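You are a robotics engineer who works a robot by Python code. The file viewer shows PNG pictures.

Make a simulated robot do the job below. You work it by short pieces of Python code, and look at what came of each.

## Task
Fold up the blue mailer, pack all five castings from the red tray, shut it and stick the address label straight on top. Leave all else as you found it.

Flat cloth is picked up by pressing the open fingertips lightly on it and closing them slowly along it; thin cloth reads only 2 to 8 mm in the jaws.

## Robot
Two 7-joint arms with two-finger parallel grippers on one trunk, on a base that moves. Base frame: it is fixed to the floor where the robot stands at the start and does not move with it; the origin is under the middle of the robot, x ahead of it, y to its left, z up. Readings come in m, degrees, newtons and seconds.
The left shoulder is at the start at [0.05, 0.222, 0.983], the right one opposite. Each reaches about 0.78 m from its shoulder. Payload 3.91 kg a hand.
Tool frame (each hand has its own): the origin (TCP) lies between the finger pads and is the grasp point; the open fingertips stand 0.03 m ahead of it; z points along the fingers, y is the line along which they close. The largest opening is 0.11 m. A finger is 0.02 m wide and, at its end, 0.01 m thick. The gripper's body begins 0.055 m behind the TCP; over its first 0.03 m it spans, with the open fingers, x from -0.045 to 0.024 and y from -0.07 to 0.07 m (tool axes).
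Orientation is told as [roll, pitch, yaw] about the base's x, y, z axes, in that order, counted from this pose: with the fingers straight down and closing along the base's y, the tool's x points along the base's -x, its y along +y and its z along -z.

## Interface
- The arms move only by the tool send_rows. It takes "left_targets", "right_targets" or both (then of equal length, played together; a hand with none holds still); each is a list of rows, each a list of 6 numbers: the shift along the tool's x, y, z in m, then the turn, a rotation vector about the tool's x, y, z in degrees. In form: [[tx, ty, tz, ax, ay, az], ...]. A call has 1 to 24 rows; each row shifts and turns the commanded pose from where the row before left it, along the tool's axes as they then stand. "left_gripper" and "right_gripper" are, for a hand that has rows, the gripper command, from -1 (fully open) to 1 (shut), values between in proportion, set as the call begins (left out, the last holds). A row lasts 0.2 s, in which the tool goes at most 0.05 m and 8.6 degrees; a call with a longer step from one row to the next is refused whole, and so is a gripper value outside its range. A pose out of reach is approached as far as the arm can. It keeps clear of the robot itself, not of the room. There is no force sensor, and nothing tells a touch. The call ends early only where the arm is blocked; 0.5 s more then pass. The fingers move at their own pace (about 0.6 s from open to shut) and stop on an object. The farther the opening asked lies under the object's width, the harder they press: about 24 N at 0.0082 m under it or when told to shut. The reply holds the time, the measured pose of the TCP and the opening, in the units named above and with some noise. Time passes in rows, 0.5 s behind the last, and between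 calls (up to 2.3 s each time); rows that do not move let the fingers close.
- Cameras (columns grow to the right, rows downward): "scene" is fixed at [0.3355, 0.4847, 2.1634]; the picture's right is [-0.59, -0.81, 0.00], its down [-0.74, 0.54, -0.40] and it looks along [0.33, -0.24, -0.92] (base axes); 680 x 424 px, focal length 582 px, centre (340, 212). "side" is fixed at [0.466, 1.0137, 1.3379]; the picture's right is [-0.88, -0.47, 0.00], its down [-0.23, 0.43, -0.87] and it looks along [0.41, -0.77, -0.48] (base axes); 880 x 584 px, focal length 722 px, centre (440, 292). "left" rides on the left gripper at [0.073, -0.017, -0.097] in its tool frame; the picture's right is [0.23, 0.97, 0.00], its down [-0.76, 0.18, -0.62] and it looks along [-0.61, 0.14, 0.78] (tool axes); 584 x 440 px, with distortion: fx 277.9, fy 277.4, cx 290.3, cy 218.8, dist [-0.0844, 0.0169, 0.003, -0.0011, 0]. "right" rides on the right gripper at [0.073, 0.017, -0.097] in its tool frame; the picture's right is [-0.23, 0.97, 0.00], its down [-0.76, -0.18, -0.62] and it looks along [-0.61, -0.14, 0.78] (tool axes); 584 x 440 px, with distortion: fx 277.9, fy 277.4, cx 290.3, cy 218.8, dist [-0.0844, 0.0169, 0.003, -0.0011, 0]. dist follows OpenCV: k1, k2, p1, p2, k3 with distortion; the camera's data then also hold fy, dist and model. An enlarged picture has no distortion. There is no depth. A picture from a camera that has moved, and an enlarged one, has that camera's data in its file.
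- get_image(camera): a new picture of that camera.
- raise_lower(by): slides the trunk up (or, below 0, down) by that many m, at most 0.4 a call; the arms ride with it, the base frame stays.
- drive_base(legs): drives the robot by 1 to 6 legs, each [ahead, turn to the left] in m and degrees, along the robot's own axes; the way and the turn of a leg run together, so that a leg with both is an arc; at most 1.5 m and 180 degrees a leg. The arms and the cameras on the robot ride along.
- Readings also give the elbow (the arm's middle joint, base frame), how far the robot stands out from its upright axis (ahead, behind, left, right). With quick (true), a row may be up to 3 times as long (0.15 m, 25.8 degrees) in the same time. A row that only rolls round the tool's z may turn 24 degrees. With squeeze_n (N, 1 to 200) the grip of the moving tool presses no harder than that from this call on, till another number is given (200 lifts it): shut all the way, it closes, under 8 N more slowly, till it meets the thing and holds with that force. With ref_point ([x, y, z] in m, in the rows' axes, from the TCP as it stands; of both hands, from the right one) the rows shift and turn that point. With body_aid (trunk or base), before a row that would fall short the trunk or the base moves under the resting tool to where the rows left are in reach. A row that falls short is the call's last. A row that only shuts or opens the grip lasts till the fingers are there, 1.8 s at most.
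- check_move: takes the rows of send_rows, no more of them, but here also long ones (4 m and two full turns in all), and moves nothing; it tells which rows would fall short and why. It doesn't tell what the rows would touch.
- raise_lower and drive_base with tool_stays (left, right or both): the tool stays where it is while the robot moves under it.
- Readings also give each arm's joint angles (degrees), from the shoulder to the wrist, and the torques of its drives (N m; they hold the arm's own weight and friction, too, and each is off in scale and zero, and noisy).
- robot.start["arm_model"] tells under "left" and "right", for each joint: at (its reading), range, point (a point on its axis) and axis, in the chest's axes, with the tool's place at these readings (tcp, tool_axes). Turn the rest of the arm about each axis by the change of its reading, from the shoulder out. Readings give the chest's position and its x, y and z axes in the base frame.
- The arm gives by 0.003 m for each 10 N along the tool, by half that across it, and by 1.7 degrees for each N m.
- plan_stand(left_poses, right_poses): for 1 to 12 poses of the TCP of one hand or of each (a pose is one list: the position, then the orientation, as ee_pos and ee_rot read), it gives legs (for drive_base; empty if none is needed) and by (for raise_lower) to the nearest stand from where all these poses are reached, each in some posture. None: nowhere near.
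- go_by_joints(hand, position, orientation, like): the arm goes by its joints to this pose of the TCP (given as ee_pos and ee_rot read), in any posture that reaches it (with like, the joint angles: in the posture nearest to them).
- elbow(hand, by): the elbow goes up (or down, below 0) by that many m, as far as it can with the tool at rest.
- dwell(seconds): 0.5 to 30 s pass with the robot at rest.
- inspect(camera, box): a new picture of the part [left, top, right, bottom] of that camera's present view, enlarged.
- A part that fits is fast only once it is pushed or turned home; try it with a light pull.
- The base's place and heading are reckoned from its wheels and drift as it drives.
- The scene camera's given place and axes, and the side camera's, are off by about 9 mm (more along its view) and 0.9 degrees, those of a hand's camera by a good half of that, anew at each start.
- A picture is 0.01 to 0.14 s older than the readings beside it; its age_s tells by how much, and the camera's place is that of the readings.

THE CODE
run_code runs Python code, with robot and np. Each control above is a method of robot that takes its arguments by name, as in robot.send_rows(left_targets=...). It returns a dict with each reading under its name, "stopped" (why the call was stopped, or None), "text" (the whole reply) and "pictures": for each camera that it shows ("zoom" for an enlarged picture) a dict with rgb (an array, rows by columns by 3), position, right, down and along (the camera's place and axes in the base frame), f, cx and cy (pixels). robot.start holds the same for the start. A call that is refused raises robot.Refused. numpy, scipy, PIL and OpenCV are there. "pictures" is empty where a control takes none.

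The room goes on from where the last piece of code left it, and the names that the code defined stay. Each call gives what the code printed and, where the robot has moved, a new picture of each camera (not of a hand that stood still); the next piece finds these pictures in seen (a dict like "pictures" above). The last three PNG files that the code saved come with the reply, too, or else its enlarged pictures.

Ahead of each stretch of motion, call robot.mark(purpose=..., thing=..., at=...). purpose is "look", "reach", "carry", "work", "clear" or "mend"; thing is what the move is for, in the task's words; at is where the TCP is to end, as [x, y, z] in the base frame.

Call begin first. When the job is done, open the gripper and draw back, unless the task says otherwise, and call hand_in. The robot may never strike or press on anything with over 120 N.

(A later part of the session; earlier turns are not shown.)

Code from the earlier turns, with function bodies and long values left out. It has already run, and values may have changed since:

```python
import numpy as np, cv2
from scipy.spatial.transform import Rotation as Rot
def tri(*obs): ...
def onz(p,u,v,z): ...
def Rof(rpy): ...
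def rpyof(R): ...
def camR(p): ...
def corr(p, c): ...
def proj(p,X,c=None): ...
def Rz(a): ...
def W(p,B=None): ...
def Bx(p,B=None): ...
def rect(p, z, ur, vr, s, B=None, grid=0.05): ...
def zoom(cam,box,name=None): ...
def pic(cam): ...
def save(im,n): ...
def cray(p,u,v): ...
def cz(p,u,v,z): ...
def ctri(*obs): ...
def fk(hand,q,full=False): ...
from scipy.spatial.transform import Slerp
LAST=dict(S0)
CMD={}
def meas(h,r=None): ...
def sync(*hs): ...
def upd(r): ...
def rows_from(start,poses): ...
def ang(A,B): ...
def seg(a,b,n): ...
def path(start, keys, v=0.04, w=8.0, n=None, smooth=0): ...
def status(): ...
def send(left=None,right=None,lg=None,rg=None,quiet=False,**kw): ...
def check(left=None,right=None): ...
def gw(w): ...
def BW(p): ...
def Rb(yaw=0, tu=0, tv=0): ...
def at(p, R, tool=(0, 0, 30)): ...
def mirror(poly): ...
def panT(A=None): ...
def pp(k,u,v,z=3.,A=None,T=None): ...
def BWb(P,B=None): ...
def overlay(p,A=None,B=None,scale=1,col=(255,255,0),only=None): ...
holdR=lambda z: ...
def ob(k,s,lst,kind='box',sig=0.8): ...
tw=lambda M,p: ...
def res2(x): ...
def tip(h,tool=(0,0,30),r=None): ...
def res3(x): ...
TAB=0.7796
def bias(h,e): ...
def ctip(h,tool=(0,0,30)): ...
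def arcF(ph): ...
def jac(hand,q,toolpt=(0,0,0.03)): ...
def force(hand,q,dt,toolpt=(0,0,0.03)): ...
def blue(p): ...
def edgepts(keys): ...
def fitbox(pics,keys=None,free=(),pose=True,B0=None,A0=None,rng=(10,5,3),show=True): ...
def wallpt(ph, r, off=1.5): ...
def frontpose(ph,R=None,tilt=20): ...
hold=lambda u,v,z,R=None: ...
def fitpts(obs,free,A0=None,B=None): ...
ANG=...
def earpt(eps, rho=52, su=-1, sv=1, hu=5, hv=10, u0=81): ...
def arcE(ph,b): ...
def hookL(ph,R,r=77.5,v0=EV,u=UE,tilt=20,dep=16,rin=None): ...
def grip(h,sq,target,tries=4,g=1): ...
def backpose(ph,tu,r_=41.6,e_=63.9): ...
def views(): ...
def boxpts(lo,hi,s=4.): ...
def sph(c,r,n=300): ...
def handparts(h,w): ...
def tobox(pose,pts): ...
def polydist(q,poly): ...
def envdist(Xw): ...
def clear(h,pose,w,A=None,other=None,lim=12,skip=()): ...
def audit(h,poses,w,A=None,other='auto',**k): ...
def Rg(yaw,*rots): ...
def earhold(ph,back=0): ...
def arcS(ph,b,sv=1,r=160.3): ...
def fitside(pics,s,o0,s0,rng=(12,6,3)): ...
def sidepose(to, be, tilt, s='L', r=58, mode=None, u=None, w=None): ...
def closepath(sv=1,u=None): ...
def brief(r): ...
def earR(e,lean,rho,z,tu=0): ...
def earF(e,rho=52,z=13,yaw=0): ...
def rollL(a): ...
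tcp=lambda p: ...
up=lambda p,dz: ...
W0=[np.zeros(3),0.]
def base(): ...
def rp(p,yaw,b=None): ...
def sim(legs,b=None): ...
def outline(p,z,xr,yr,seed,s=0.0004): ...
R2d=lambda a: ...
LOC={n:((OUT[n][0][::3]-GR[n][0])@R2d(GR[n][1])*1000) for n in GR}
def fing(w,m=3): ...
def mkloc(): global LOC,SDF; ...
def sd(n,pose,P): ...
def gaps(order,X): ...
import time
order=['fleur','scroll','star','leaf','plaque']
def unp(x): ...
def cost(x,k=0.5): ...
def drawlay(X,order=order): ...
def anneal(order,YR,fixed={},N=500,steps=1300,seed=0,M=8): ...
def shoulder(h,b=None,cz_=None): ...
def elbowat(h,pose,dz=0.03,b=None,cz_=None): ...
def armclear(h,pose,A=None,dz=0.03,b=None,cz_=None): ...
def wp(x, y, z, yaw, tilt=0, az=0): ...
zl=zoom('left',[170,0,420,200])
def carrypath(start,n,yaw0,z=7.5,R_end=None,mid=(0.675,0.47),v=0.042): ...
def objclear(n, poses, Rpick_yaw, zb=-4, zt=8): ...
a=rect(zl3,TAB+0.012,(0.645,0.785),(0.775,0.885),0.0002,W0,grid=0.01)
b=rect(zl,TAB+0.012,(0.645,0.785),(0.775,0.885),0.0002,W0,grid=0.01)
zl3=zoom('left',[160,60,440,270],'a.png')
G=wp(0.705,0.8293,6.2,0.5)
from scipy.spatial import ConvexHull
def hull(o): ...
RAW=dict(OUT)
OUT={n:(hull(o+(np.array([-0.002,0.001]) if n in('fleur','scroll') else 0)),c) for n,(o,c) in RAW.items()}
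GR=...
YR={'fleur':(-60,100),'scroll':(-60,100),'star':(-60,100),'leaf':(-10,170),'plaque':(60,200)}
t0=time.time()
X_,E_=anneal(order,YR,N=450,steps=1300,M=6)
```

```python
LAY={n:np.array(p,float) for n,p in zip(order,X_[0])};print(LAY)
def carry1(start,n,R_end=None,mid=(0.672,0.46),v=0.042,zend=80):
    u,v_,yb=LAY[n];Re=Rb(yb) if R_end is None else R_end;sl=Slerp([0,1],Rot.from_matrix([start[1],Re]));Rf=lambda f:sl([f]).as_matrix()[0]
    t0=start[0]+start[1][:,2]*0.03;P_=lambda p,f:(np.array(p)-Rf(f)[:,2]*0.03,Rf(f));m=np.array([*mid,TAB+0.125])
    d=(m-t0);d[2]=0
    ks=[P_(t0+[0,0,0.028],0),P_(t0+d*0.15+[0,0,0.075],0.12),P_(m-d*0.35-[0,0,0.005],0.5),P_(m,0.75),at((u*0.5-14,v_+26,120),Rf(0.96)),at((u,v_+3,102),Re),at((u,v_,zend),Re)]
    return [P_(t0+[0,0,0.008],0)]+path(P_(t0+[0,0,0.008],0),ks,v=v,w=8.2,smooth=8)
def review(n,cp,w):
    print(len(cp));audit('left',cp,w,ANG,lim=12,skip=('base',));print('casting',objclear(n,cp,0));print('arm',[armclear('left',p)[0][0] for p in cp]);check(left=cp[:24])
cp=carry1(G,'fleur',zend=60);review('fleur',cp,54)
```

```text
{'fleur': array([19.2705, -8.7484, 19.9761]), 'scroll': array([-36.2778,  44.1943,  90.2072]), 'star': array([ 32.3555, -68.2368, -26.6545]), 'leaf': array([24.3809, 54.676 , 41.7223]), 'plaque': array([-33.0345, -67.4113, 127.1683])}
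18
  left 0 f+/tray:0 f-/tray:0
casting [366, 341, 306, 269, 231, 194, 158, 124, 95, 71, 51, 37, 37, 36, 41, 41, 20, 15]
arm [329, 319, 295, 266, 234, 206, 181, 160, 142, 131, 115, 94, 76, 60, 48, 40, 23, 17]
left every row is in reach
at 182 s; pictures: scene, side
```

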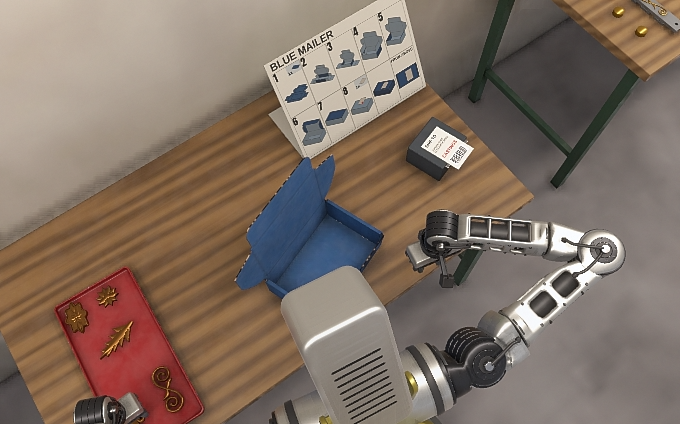

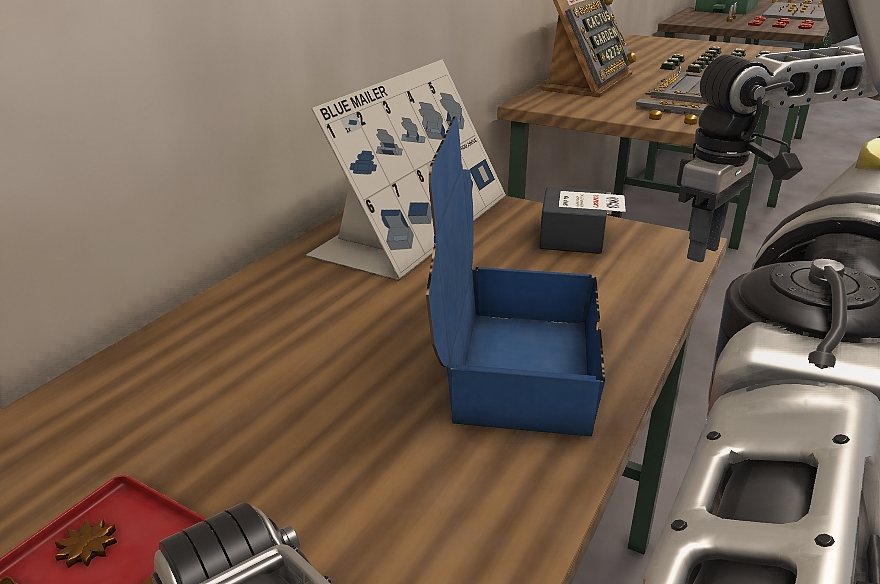

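```python
robot.mark(purpose="carry",thing="fleur casting into the blue mailer",at=list(map(float,at((*LAY['fleur'][:2],7),Rb(LAY['fleur'][2]))[0])))
r=send(left=cp);print(LAST['left_elbow'],elbowat('left',meas('left'))[1])
pl=pic('left');save(overlay(pl,scale=1.5),'a.png');z=views();save(z[0]['rgb'],'b.png')
```

```text
> left joints allow a turn about the tool's z of: [110.0, -220.0]
left box mm [22.9 -8.4 90.7] err [3.7 0.4 0.7] rot err 0.5 w 0.0 q [ 88   0 -98  75 -90  82 -53]
right box mm [-219.9  -97.1  169.1] err [ 0.8 -0.2 -0.2] rot err 0.0 w 34.2 q [ 119   78 -113  138  -82   89 -121]
chest [0.3451, 0.4281, 1.1105] t 186.1
[0.7283, 0.5441, 1.0985] [0.7273 0.5354 1.1405]
at 186 s; pictures: scene, left, side, a.png, b.png
```

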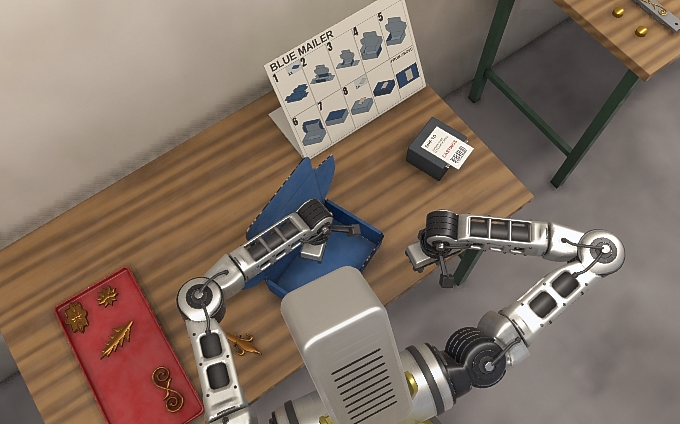

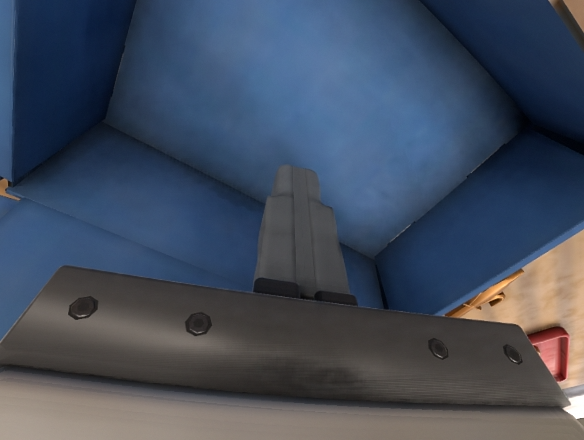

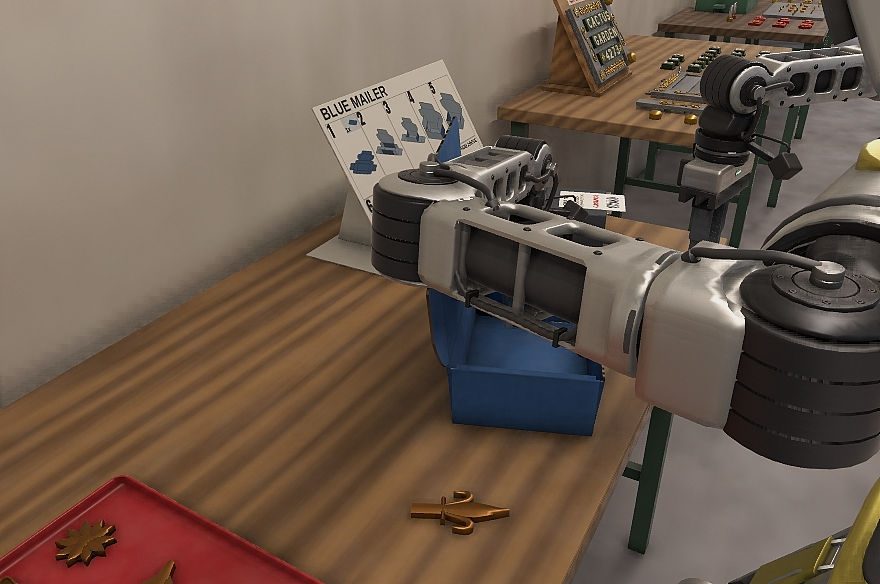

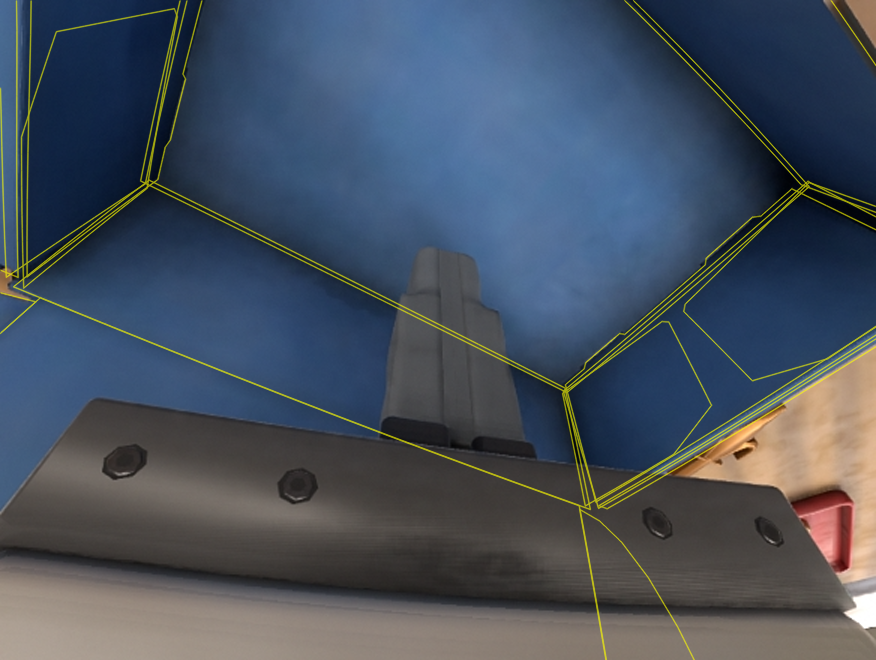

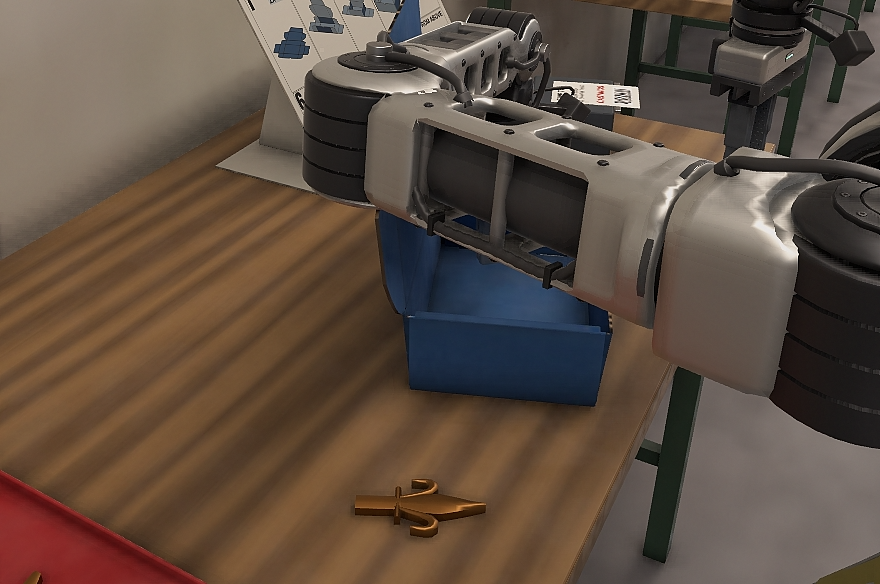

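```python
zf=zoom('side',[400,470,520,550],'a.png');zg=zoom('scene',[215,322,275,366],'b.png')
a=rect(zf,TAB+0.008,(0.62,0.77),(0.46,0.61),0.00025,W0,grid=0.01);b=rect(zg,TAB+0.008,(0.62,0.77),(0.46,0.61),0.00025,W0,grid=0.01)
save(np.hstack([a,b]),'c.png');print(zf['f'])
```

```text
5272.9
at 186 s; pictures: a.png, b.png, c.png
```

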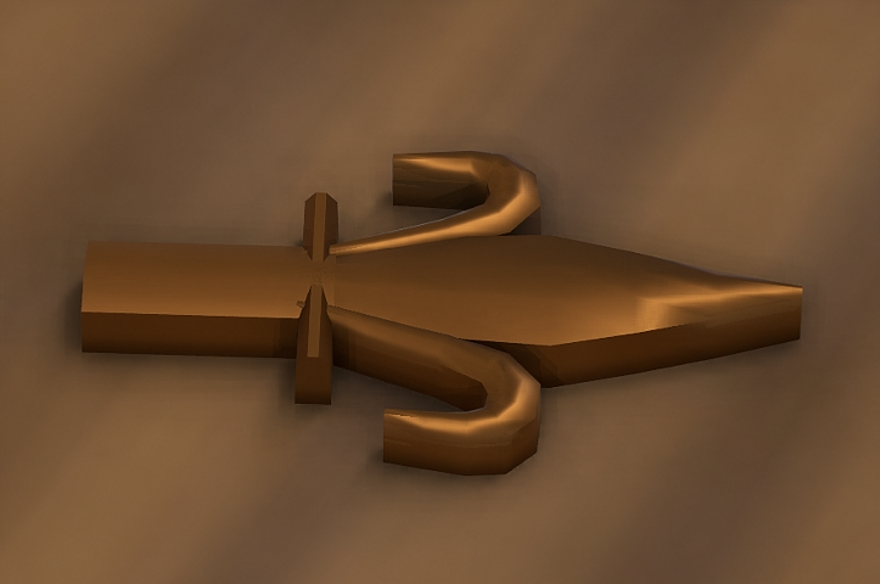

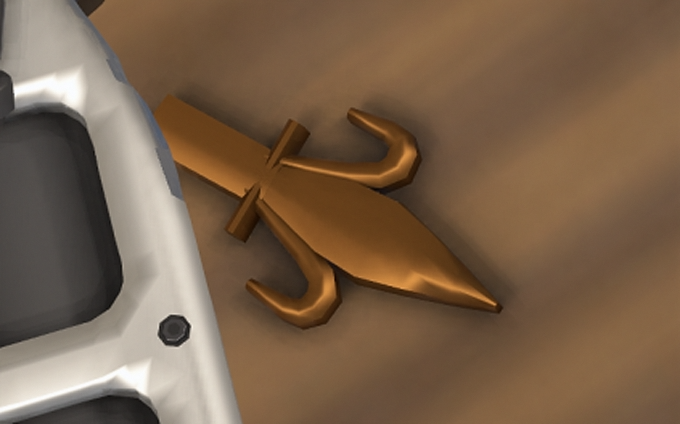

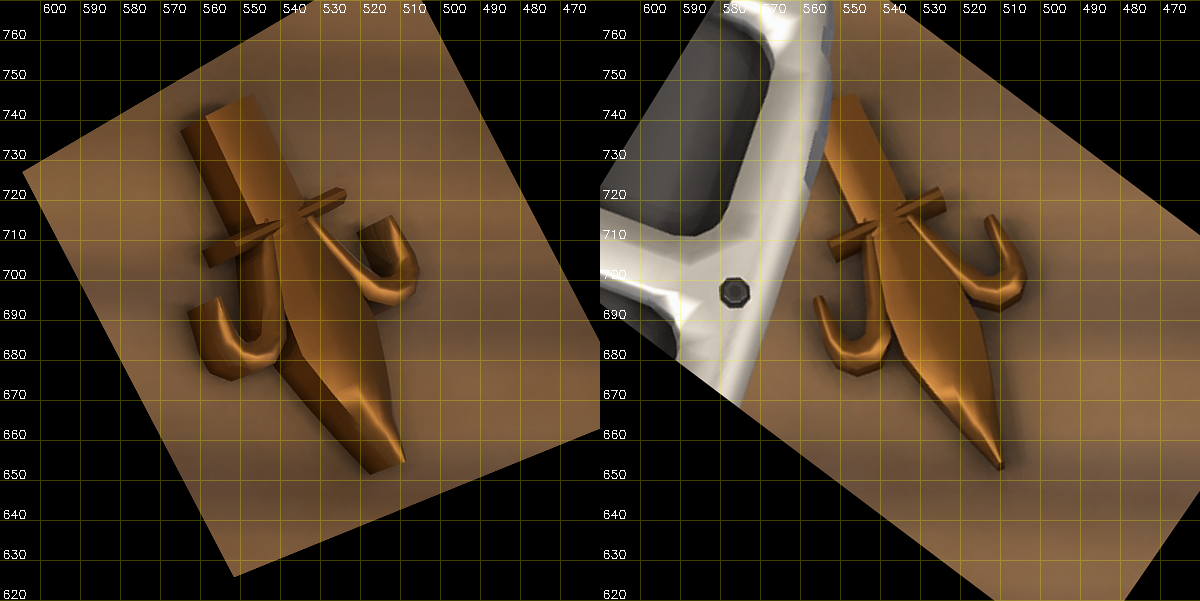

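```python
def leave(start,tgt,v=0.045,mid=(0.672,0.46),zmid=0.12):
    # out of the box and down to the pre-grasp pose tgt
    sl=Slerp([0,1],Rot.from_matrix([start[1],tgt[1]]));Rf=lambda f:sl([f]).as_matrix()[0];P_=lambda p,f:(np.array(p)-Rf(f)[:,2]*0.03,Rf(f))
    s=(Bx(start[0]+start[1][:,2]*0.03)-[0,0,TAB])*1000;t1=tgt[0]+tgt[1][:,2]*0.03;m=np.array([*mid,TAB+zmid]);d=t1-m;d[2]=0
    ks=[at((s[0],s[1],92),start[1]),at((s[0]*0.5-14,s[1]+26,116),Rf(0.05)),P_(m,0.3),P_(m+d*0.8-[0,0,0.03],0.9),tgt]
    return path(start,ks,v=v,w=8.2,smooth=8)
pre=wp(0.699,0.533,32,25.4)
p1=leave(CMD['left'],pre,mid=(0.68,0.45),zmid=0.112)
print(len(p1));audit('left',p1,64,ANG,lim=14,skip=('base',));print([armclear('left',p)[0][0] for p in p1]);check(left=p1)
robot.mark(purpose="mend",thing="fleur casting that slipped onto the table",at=list(map(float,wp(0.699,0.533,1,25.4)[0])))
r=send(left=p1,lg=gw(66))
zl=zoom('left',[160,10,440,220]);save(rect(zl,TAB+0.008,(0.62,0.77),(0.46,0.61),0.00025,W0,grid=0.01),'a.png')
```

```text
9
[25, 40, 48, 61, 77, 95, 97, 85, 67]
left every row is in reach
  > left joints allow a turn about the tool's z of: [110.0, -240.0]
left box mm [ 53.3 270.9  60.7] err [-1.3 -0.2 -1.3] rot err 0.3 w 66.2 q [  88   55 -105  131 -103   78  -64]
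right box mm [-219.9  -97.2  169.2] err [ 0.8 -0.3 -0.1] rot err 0.0 w 34.2 q [ 119   78 -113  138  -82   89 -121]
chest [0.3439, 0.4281, 1.1074] t 188.4
at 188 s; pictures: scene, left, side, a.png
```

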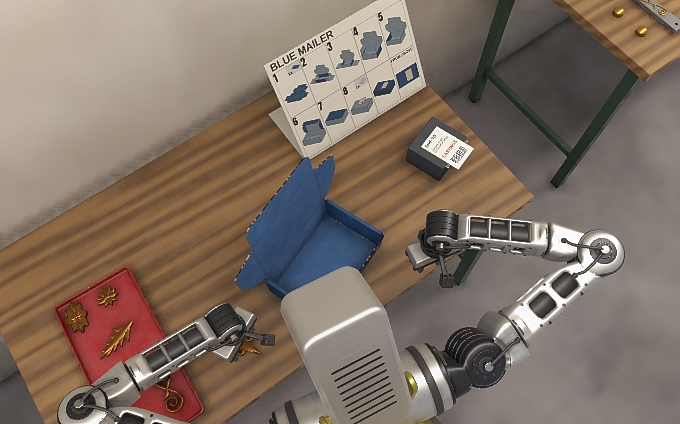

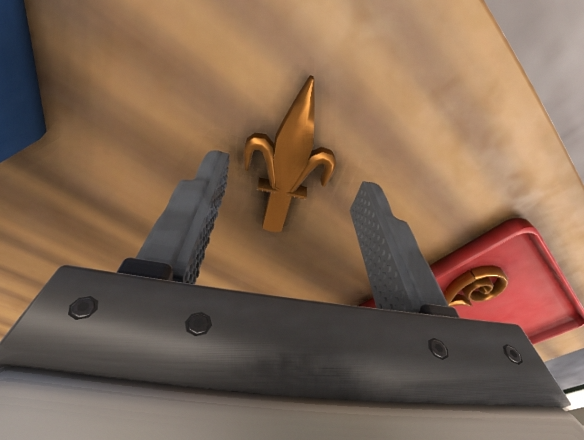

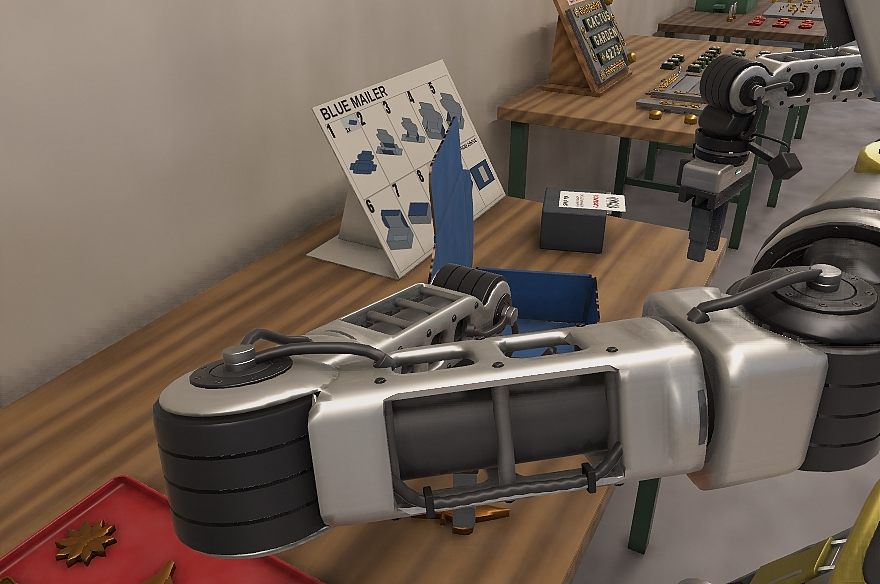

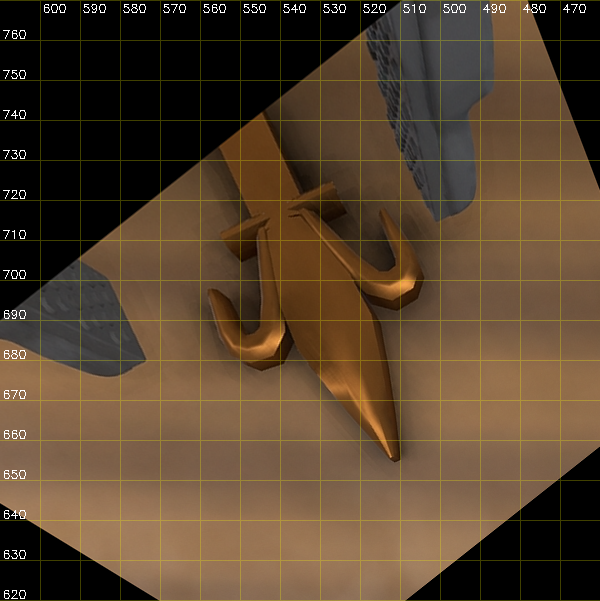

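```python
G=wp(0.6995,0.532,0.2,25.3)
r=send(left=[wp(0.6995,0.5322,14,25.3),wp(0.6995,0.532,4,25.3),G],quiet=True);print(tip('left')[2])
r=send(left=[G],lg=1,squeeze_n=200);print(tip('left')[2])
zl=zoom('left',[190,100,400,260],'a.png')
u,v_,yb=LAY['fleur']
cp=[wp(0.6995,0.532,7,25.3)]+path(wp(0.6995,0.532,7,25.3),[wp(0.698,0.528,45,26),wp(0.693,0.49,100,28),wp(0.695,0.41,114,32),at((6,v_+30,112),Rb(yb-2)),at((u-2,v_+3,95),Rb(yb)),at((u-2,v_,45),Rb(yb))],v=0.036,smooth=8)
review('fleur',cp,54)
```

```text
0.2001827702663439
  > left joints allow a turn about the tool's z of: [110.0, -240.0]
left box mm [ 55.1 270.2  30.3] err [0.4 0.2 0.1] rot err 0.2 w 53.8 q [  84   53 -107  128 -107   75  -64]
right box mm [-220.   -97.   169.1] err [ 0.7 -0.1 -0.2] rot err 0.0 w 34.2 q [ 119   78 -113  138  -82   89 -121]
chest [0.3437, 0.4281, 1.1073] t 190.2
0.29999999999996696
13
  left 0 f+/table:7 f-/table:7
casting [114, 104, 81, 58, 37, 25, 28, 28, 30, 31, 26, 18, 15]
arm [58, 69, 80, 95, 88, 77, 67, 54, 43, 36, 27, 19, 17]
left every row is in reach
at 190 s; pictures: scene, left, side, a.png
```

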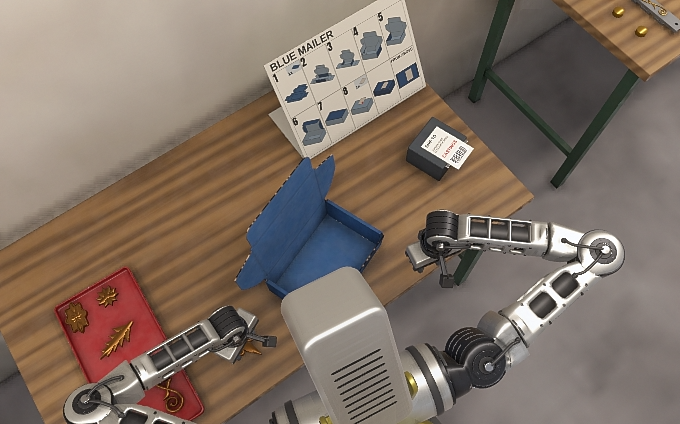

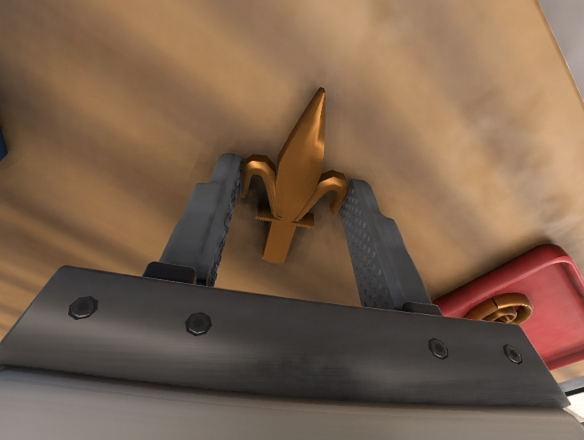

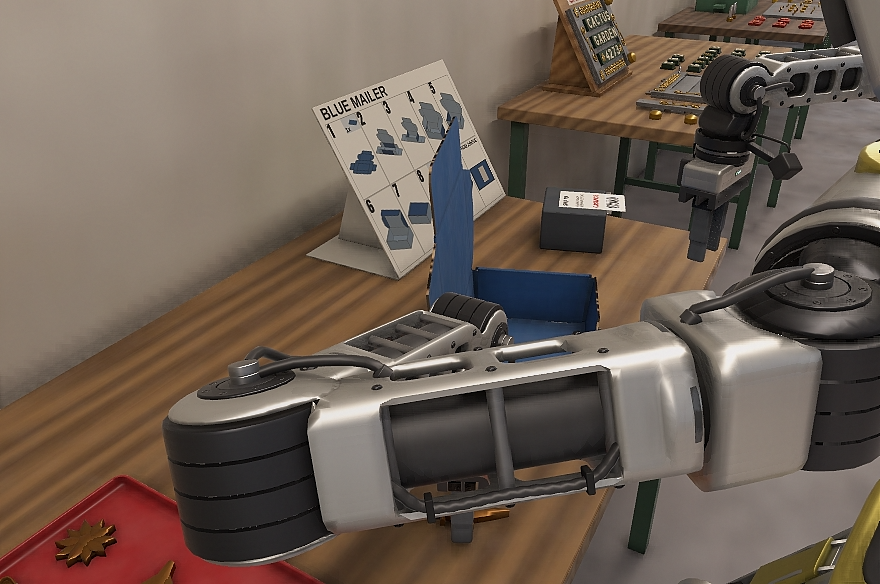

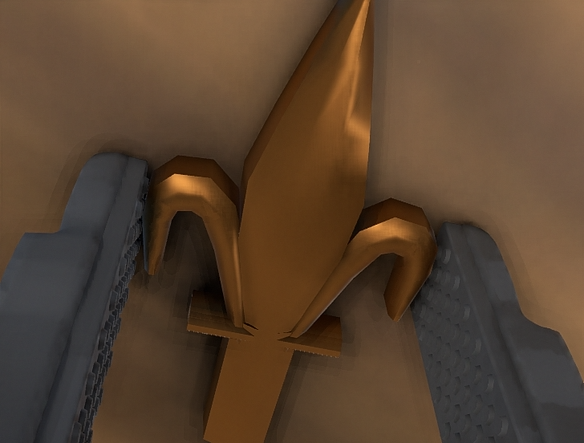

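```python
def down(n,z,du=0,dv=0,R=None):
    u,v_,yb=LAY[n];R=Rb(yb) if R is None else R;return [at((u+du,v_+dv,z+h),R) for h in(19,5,0)]
cp2=cp+down('fleur',3.6,du=-1.5)
robot.mark(purpose="carry",thing="fleur casting into the blue mailer",at=list(map(float,cp2[-1][0])))
r=send(left=cp2);print(LAST['left_elbow'],tip('left'))
pl=pic('left');save(overlay(pl,scale=1.5),'a.png');zl=zoom('left',[190,100,400,260],'b.png')
```

```text
> left joints allow a turn about the tool's z of: [110.0, -220.0]
left box mm [17.3 -8.9 34.5] err [-0.4 -0.2  0.9] rot err 0.1 w 53.8 q [  84   -1 -102   72  -93   77  -53]
right box mm [-219.8  -97.2  169. ] err [ 0.8 -0.3 -0.3] rot err 0.0 w 34.2 q [ 119   78 -113  138  -82   89 -121]
chest [0.3449, 0.4279, 1.1069] t 193.8
[0.7277, 0.5382, 1.0692] [17.3036 -8.881   4.5   ]
at 194 s; pictures: scene, left, side, a.png, b.png
```

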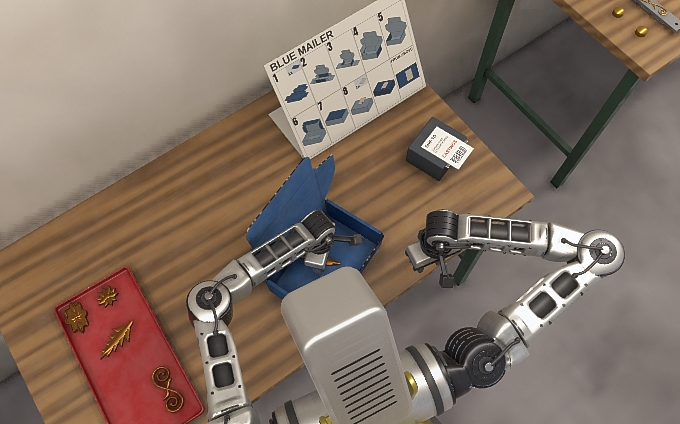

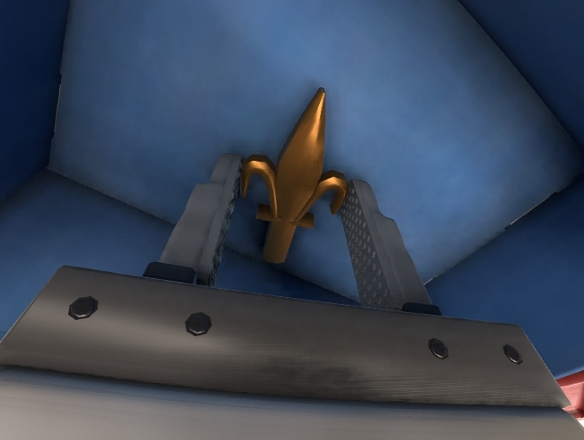

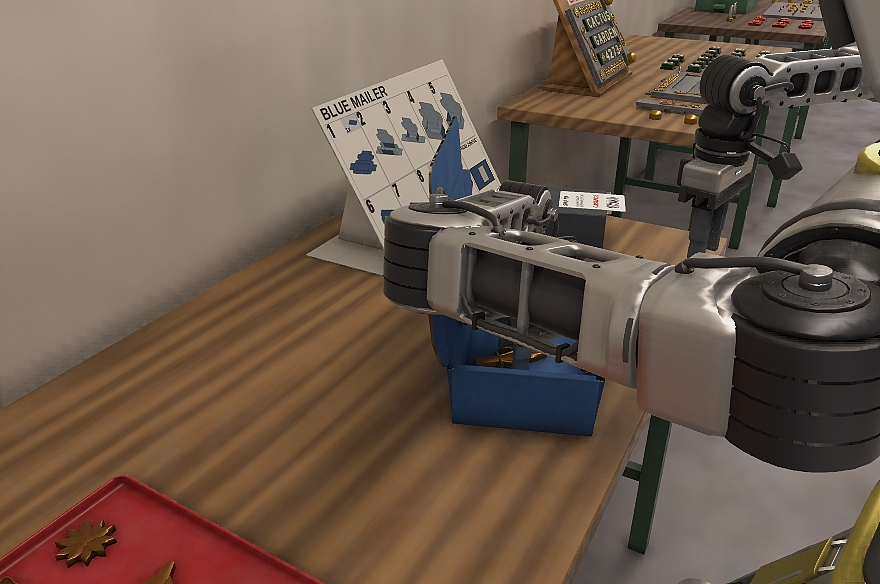

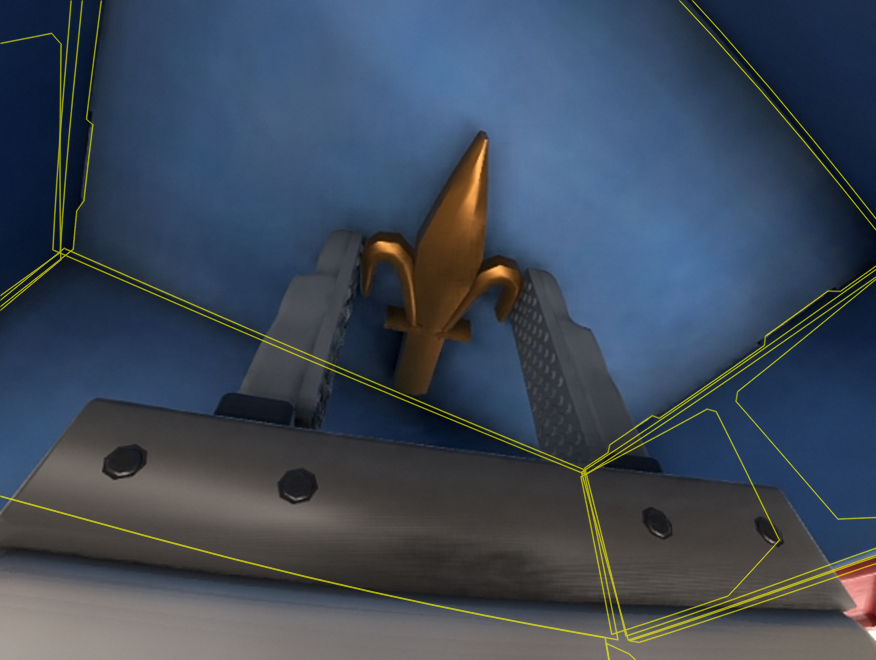

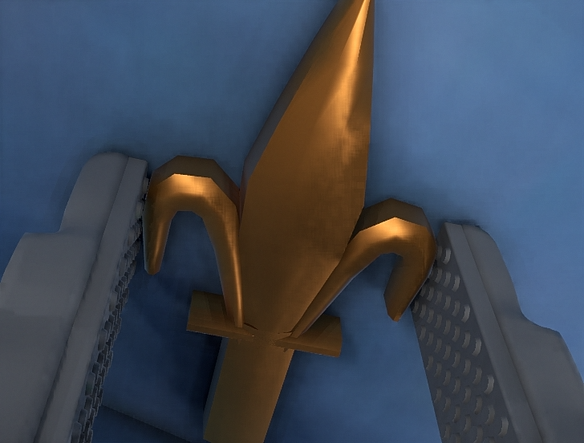

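```python
pre=wp(0.720,0.7295,36,-3)
p1=[up(CMD['left'],0.004)]+leave(up(CMD['left'],0.004),pre,mid=(0.685,0.46),zmid=0.112)
print(len(p1));audit('left',p1,60,ANG,lim=12,skip=('base',));print([armclear('left',p)[0][0] for p in p1]);check(left=p1)
robot.mark(purpose="reach",thing="S-scroll casting",at=list(map(float,wp(0.720,0.7295,4,-3)[0])))
r=send(left=p1,lg=gw(59))
zl=zoom('left',[150,10,450,260]);save(rect(zl,TAB+0.011,(0.65,0.79),(0.67,0.79),0.0002,W0,grid=0.01),'a.png');save(zl['rgb'],'b.png')
```

```text
15
  left 0 f+/table:8 f-/table:8
  left 14 f+/tray:14 f-/tray:14
[18, 17, 23, 38, 46, 57, 71, 90, 108, 113, 129, 154, 184, 209, 232]
left every row is in reach
  > left joints allow a turn about the tool's z of: [30.0, -300.0]
left box mm [139.8 451.9  67.2] err [0.4 2.3 1.2] rot err 0.2 w 58.7 q [  85   94 -100  126  -99   77 -136]
right box mm [-219.6  -95.8  168.5] err [ 1.   1.1 -0.8] rot err 0.0 w 34.2 q [ 119   78 -113  138  -81   90 -121]
chest [0.3449, 0.4277, 1.1055] t 197.3
at 197 s; pictures: scene, left, side, a.png, b.png
```

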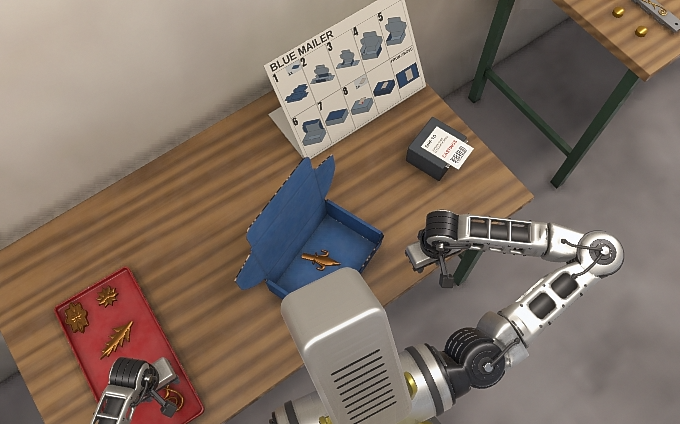

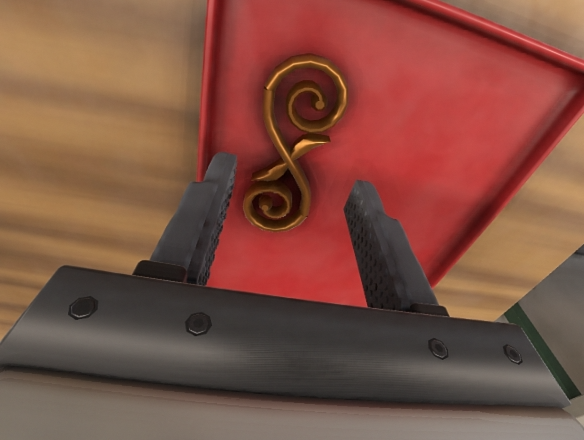

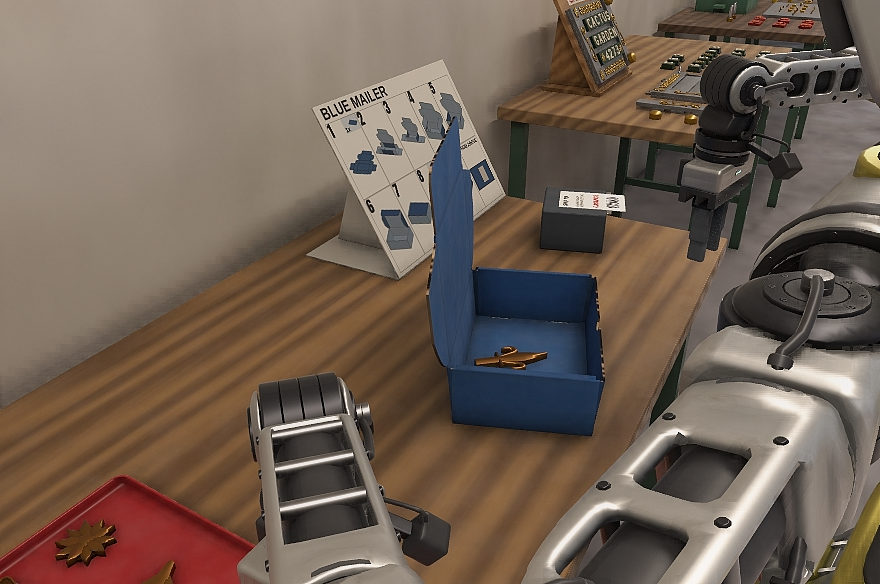

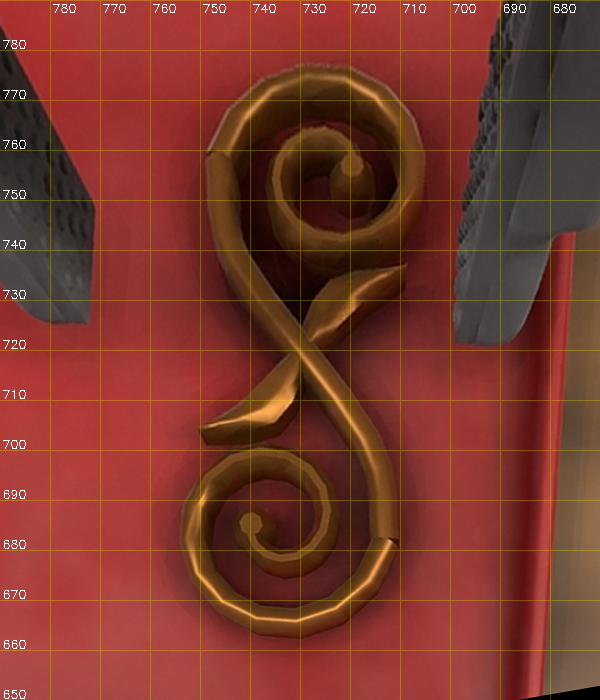

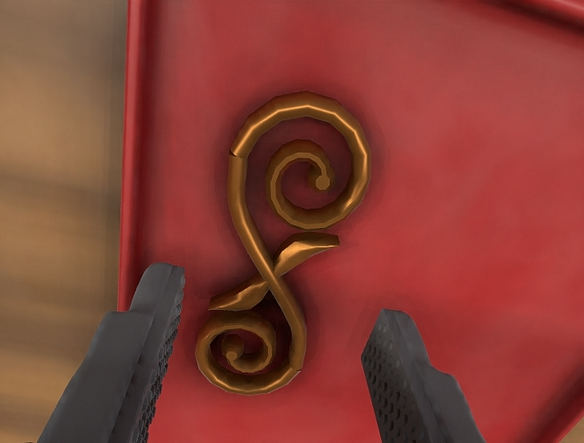

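```python
G=wp(0.7197,0.729,3.0,-4.1)
r=send(left=[wp(0.7197,0.729,17,-4.1),wp(0.7197,0.729,6.5,-4.1),G],quiet=True);print(tip('left')[2])
r=send(left=[G],lg=1,squeeze_n=200);print(tip('left')[2])
zl=zoom('left',[170,70,420,280],'a.png')
GR['scroll']=((0.720,0.7295),-4.1,44);mkloc()
cp=carry1(G,'scroll',zend=45,mid=(0.665,0.47));review('scroll',cp,44)
```

```text
4.2001827702663475
  > left joints allow a turn about the tool's z of: [30.0, -300.0]
left box mm [140.1 449.5  34.1] err [1.1 0.2 1.1] rot err 0.2 w 43.8 q [  78   91 -102  124 -104   70 -136]
right box mm [-220.   -96.2  167.4] err [ 0.7  0.7 -1.9] rot err 0.0 w 34.2 q [ 118   78 -114  138  -83   88 -121]
chest [0.3456, 0.4275, 1.113] t 199.2
4.100045692601362
18
  left 0 f+/tray:0 f+/table:11 f-/tray:0 f-/table:11
  left 1 f+/tray:23 f-/tray:23
casting [272, 249, 223, 200, 176, 153, 131, 111, 95, 84, 78, 58, 38, 37, 35, 30, 16, 18]
arm [228, 223, 210, 195, 179, 166, 155, 147, 140, 134, 132, 122, 106, 91, 77, 65, 54, 48]
left every row is in reach
at 199 s; pictures: scene, left, side, a.png
```

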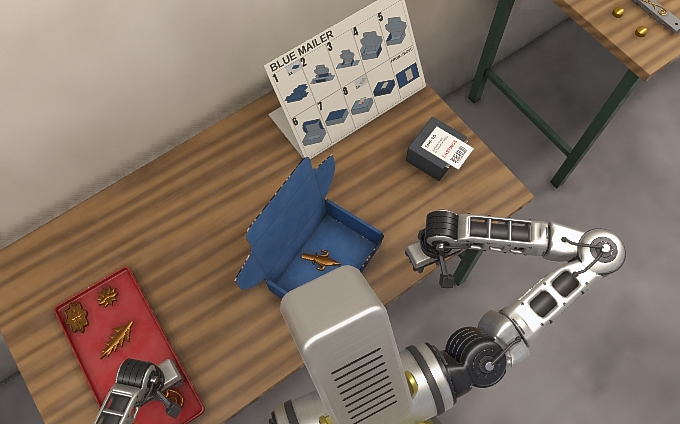

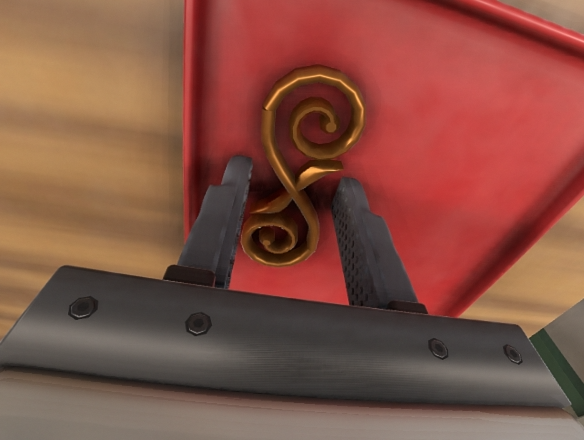

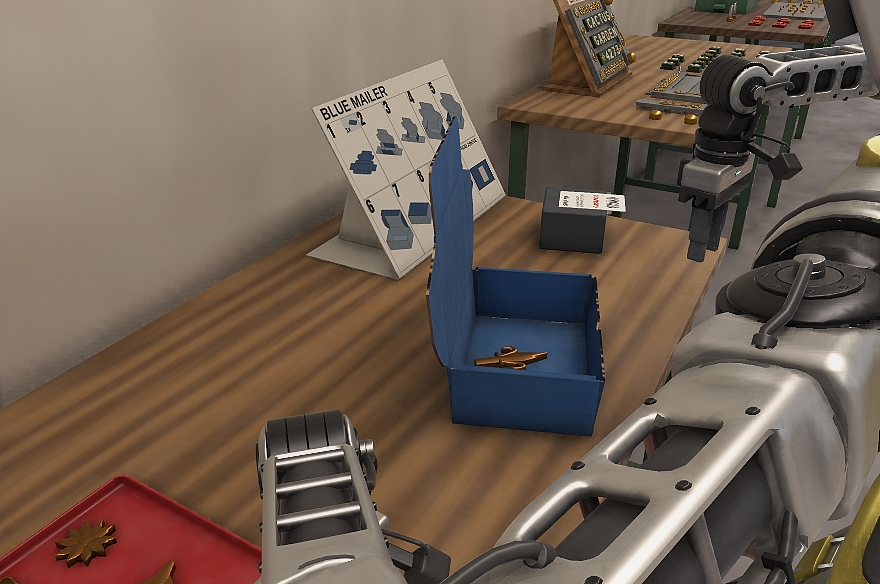

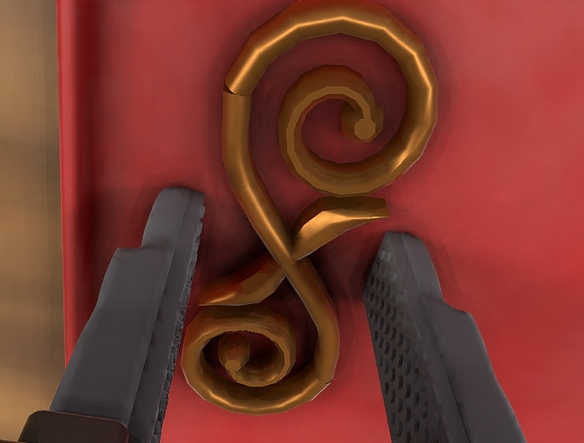

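```python
cp2=cp+down('scroll',3.6)
robot.mark(purpose="carry",thing="S-scroll casting into the blue mailer",at=list(map(float,cp2[-1][0])))
r=send(left=cp2);print(LAST['left_elbow'],tip('left'))
pl=pic('left');save(overlay(pl,scale=1.5),'a.png')
```

```text
> left joints allow a turn about the tool's z of: [200.0, -140.0]
left box mm [-35.   45.6  34.2] err [1.3 1.4 0.6] rot err 0.0 w 43.8 q [  82    5 -102   93  -99   78   33]
right box mm [-219.9  -96.2  167.4] err [ 0.8  0.7 -1.9] rot err 0.0 w 34.2 q [ 120   78 -115  138  -83   88 -121]
chest [0.3464, 0.4284, 1.1121] t 203.8
[0.7328, 0.5675, 1.0686] [-34.9777  45.6336   4.2   ]
at 204 s; pictures: scene, left, side, a.png
```

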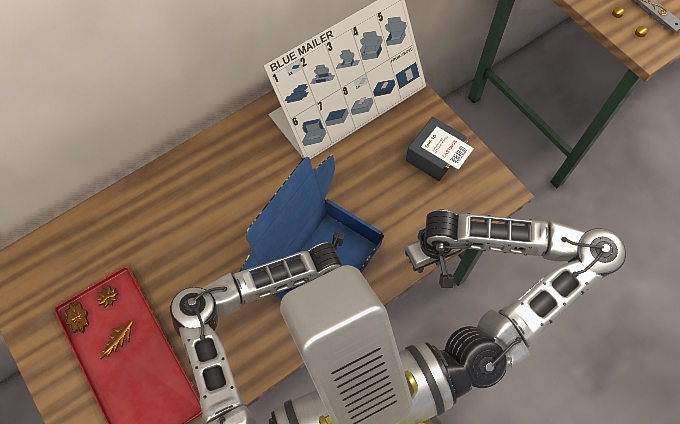

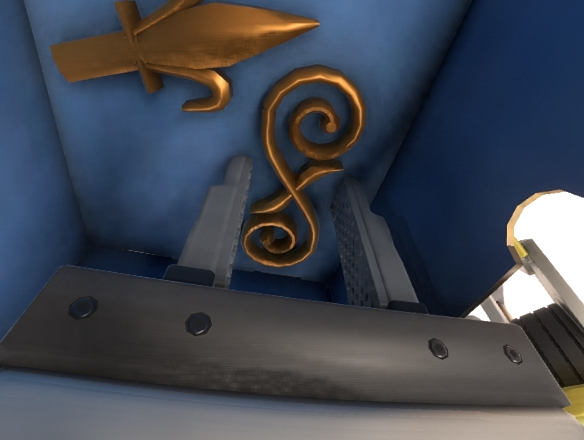

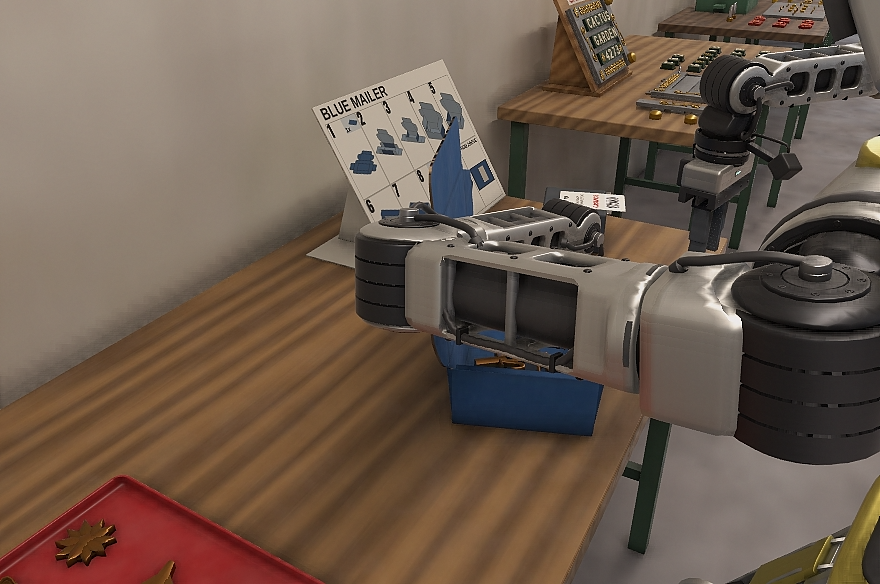

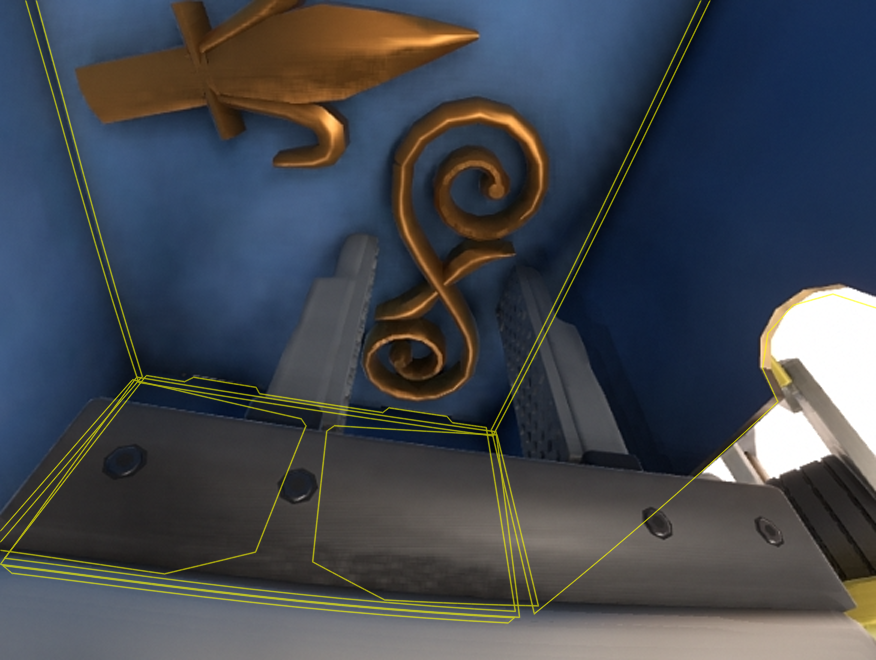

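```python
def leave2(start,tgt,v=0.045,via=((0.675,0.45),(0.735,0.60)),z=(112,105)):
    sl=Slerp([0,1],Rot.from_matrix([start[1],tgt[1]]));Rf=lambda f:sl([f]).as_matrix()[0];P_=lambda p,f:(np.array(p)-Rf(f)[:,2]*0.03,Rf(f))
    s=(Bx(start[0]+start[1][:,2]*0.03)-[0,0,TAB])*1000;t1=tgt[0]+tgt[1][:,2]*0.03;m=np.array([*via[1],TAB+z[1]/1000]);d=t1-m;d[2]=0
    ks=[at((s[0],s[1],92),start[1]),at((s[0]*0.5-16,s[1]+26,114),Rf(0.05)),P_((*via[0],TAB+z[0]/1000),0.25),P_(m,0.55),P_(m+d*0.85-[0,0,0.03],0.95),tgt]
    s0=up(start,0.004);return [s0]+path(s0,ks,v=v,w=8.2,smooth=8)
pre=wp(0.8975,0.7585,40,107.5)
p1=leave2(CMD['left'],pre)
print(len(p1));audit('left',p1,54,ANG,lim=25,skip=('base',));print([armclear('left',p)[0][0] for p in p1]);check(left=p1)
```

```text
16
  left 0 f+/F:5 f+/table:8 f-/table:8 body/F:13
  left 1 f+/F:10
  left 2 f+/F:20
  left 8 cam/dL:19
  left 14 f+/tray:48 f-/tray:48
  left 15 f+/tray:18 f-/tray:18
[46, 49, 56, 68, 79, 92, 102, 108, 114, 131, 150, 171, 198, 230, 261, 283]
left every row is in reach
at 204 s; pictures: scene, side
```

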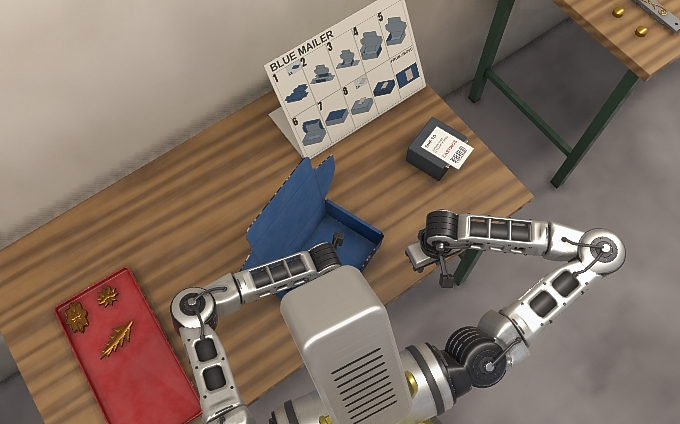

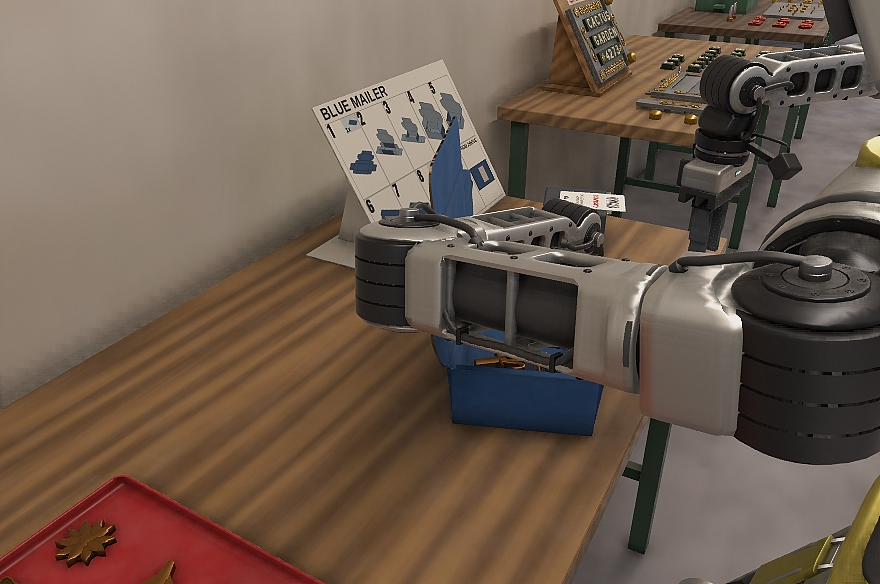

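```python
p1=leave2(CMD['left'],pre,via=((0.668,0.45),(0.72,0.615)))
robot.mark(purpose="reach",thing="leaf casting",at=list(map(float,wp(0.8975,0.7585,4,107.5)[0])))
r=send(left=p1,lg=gw(54))
pl=pic('left');zl=zoom('left',[150,40,450,290]);save(rect(zl,TAB+0.011,(0.84,0.95),(0.69,0.84),0.0002,W0,grid=0.01),'a.png');z=views();save(z[0]['rgb'],'b.png')
```

```text
> left joints allow a turn about the tool's z of: [120.0, -220.0]
left box mm [319.9 418.5  67.9] err [ 3.4  0.2 -2.1] rot err 0.1 w 53.7 q [ 84  67 -96  78 -90  78 -48]
right box mm [-220.1  -96.1  167.5] err [ 0.6  0.8 -1.8] rot err 0.0 w 34.2 q [ 119   78 -116  139  -84   88 -121]
chest [0.3458, 0.4279, 1.1163] t 207.4
at 207 s; pictures: scene, left, side, a.png, b.png
```

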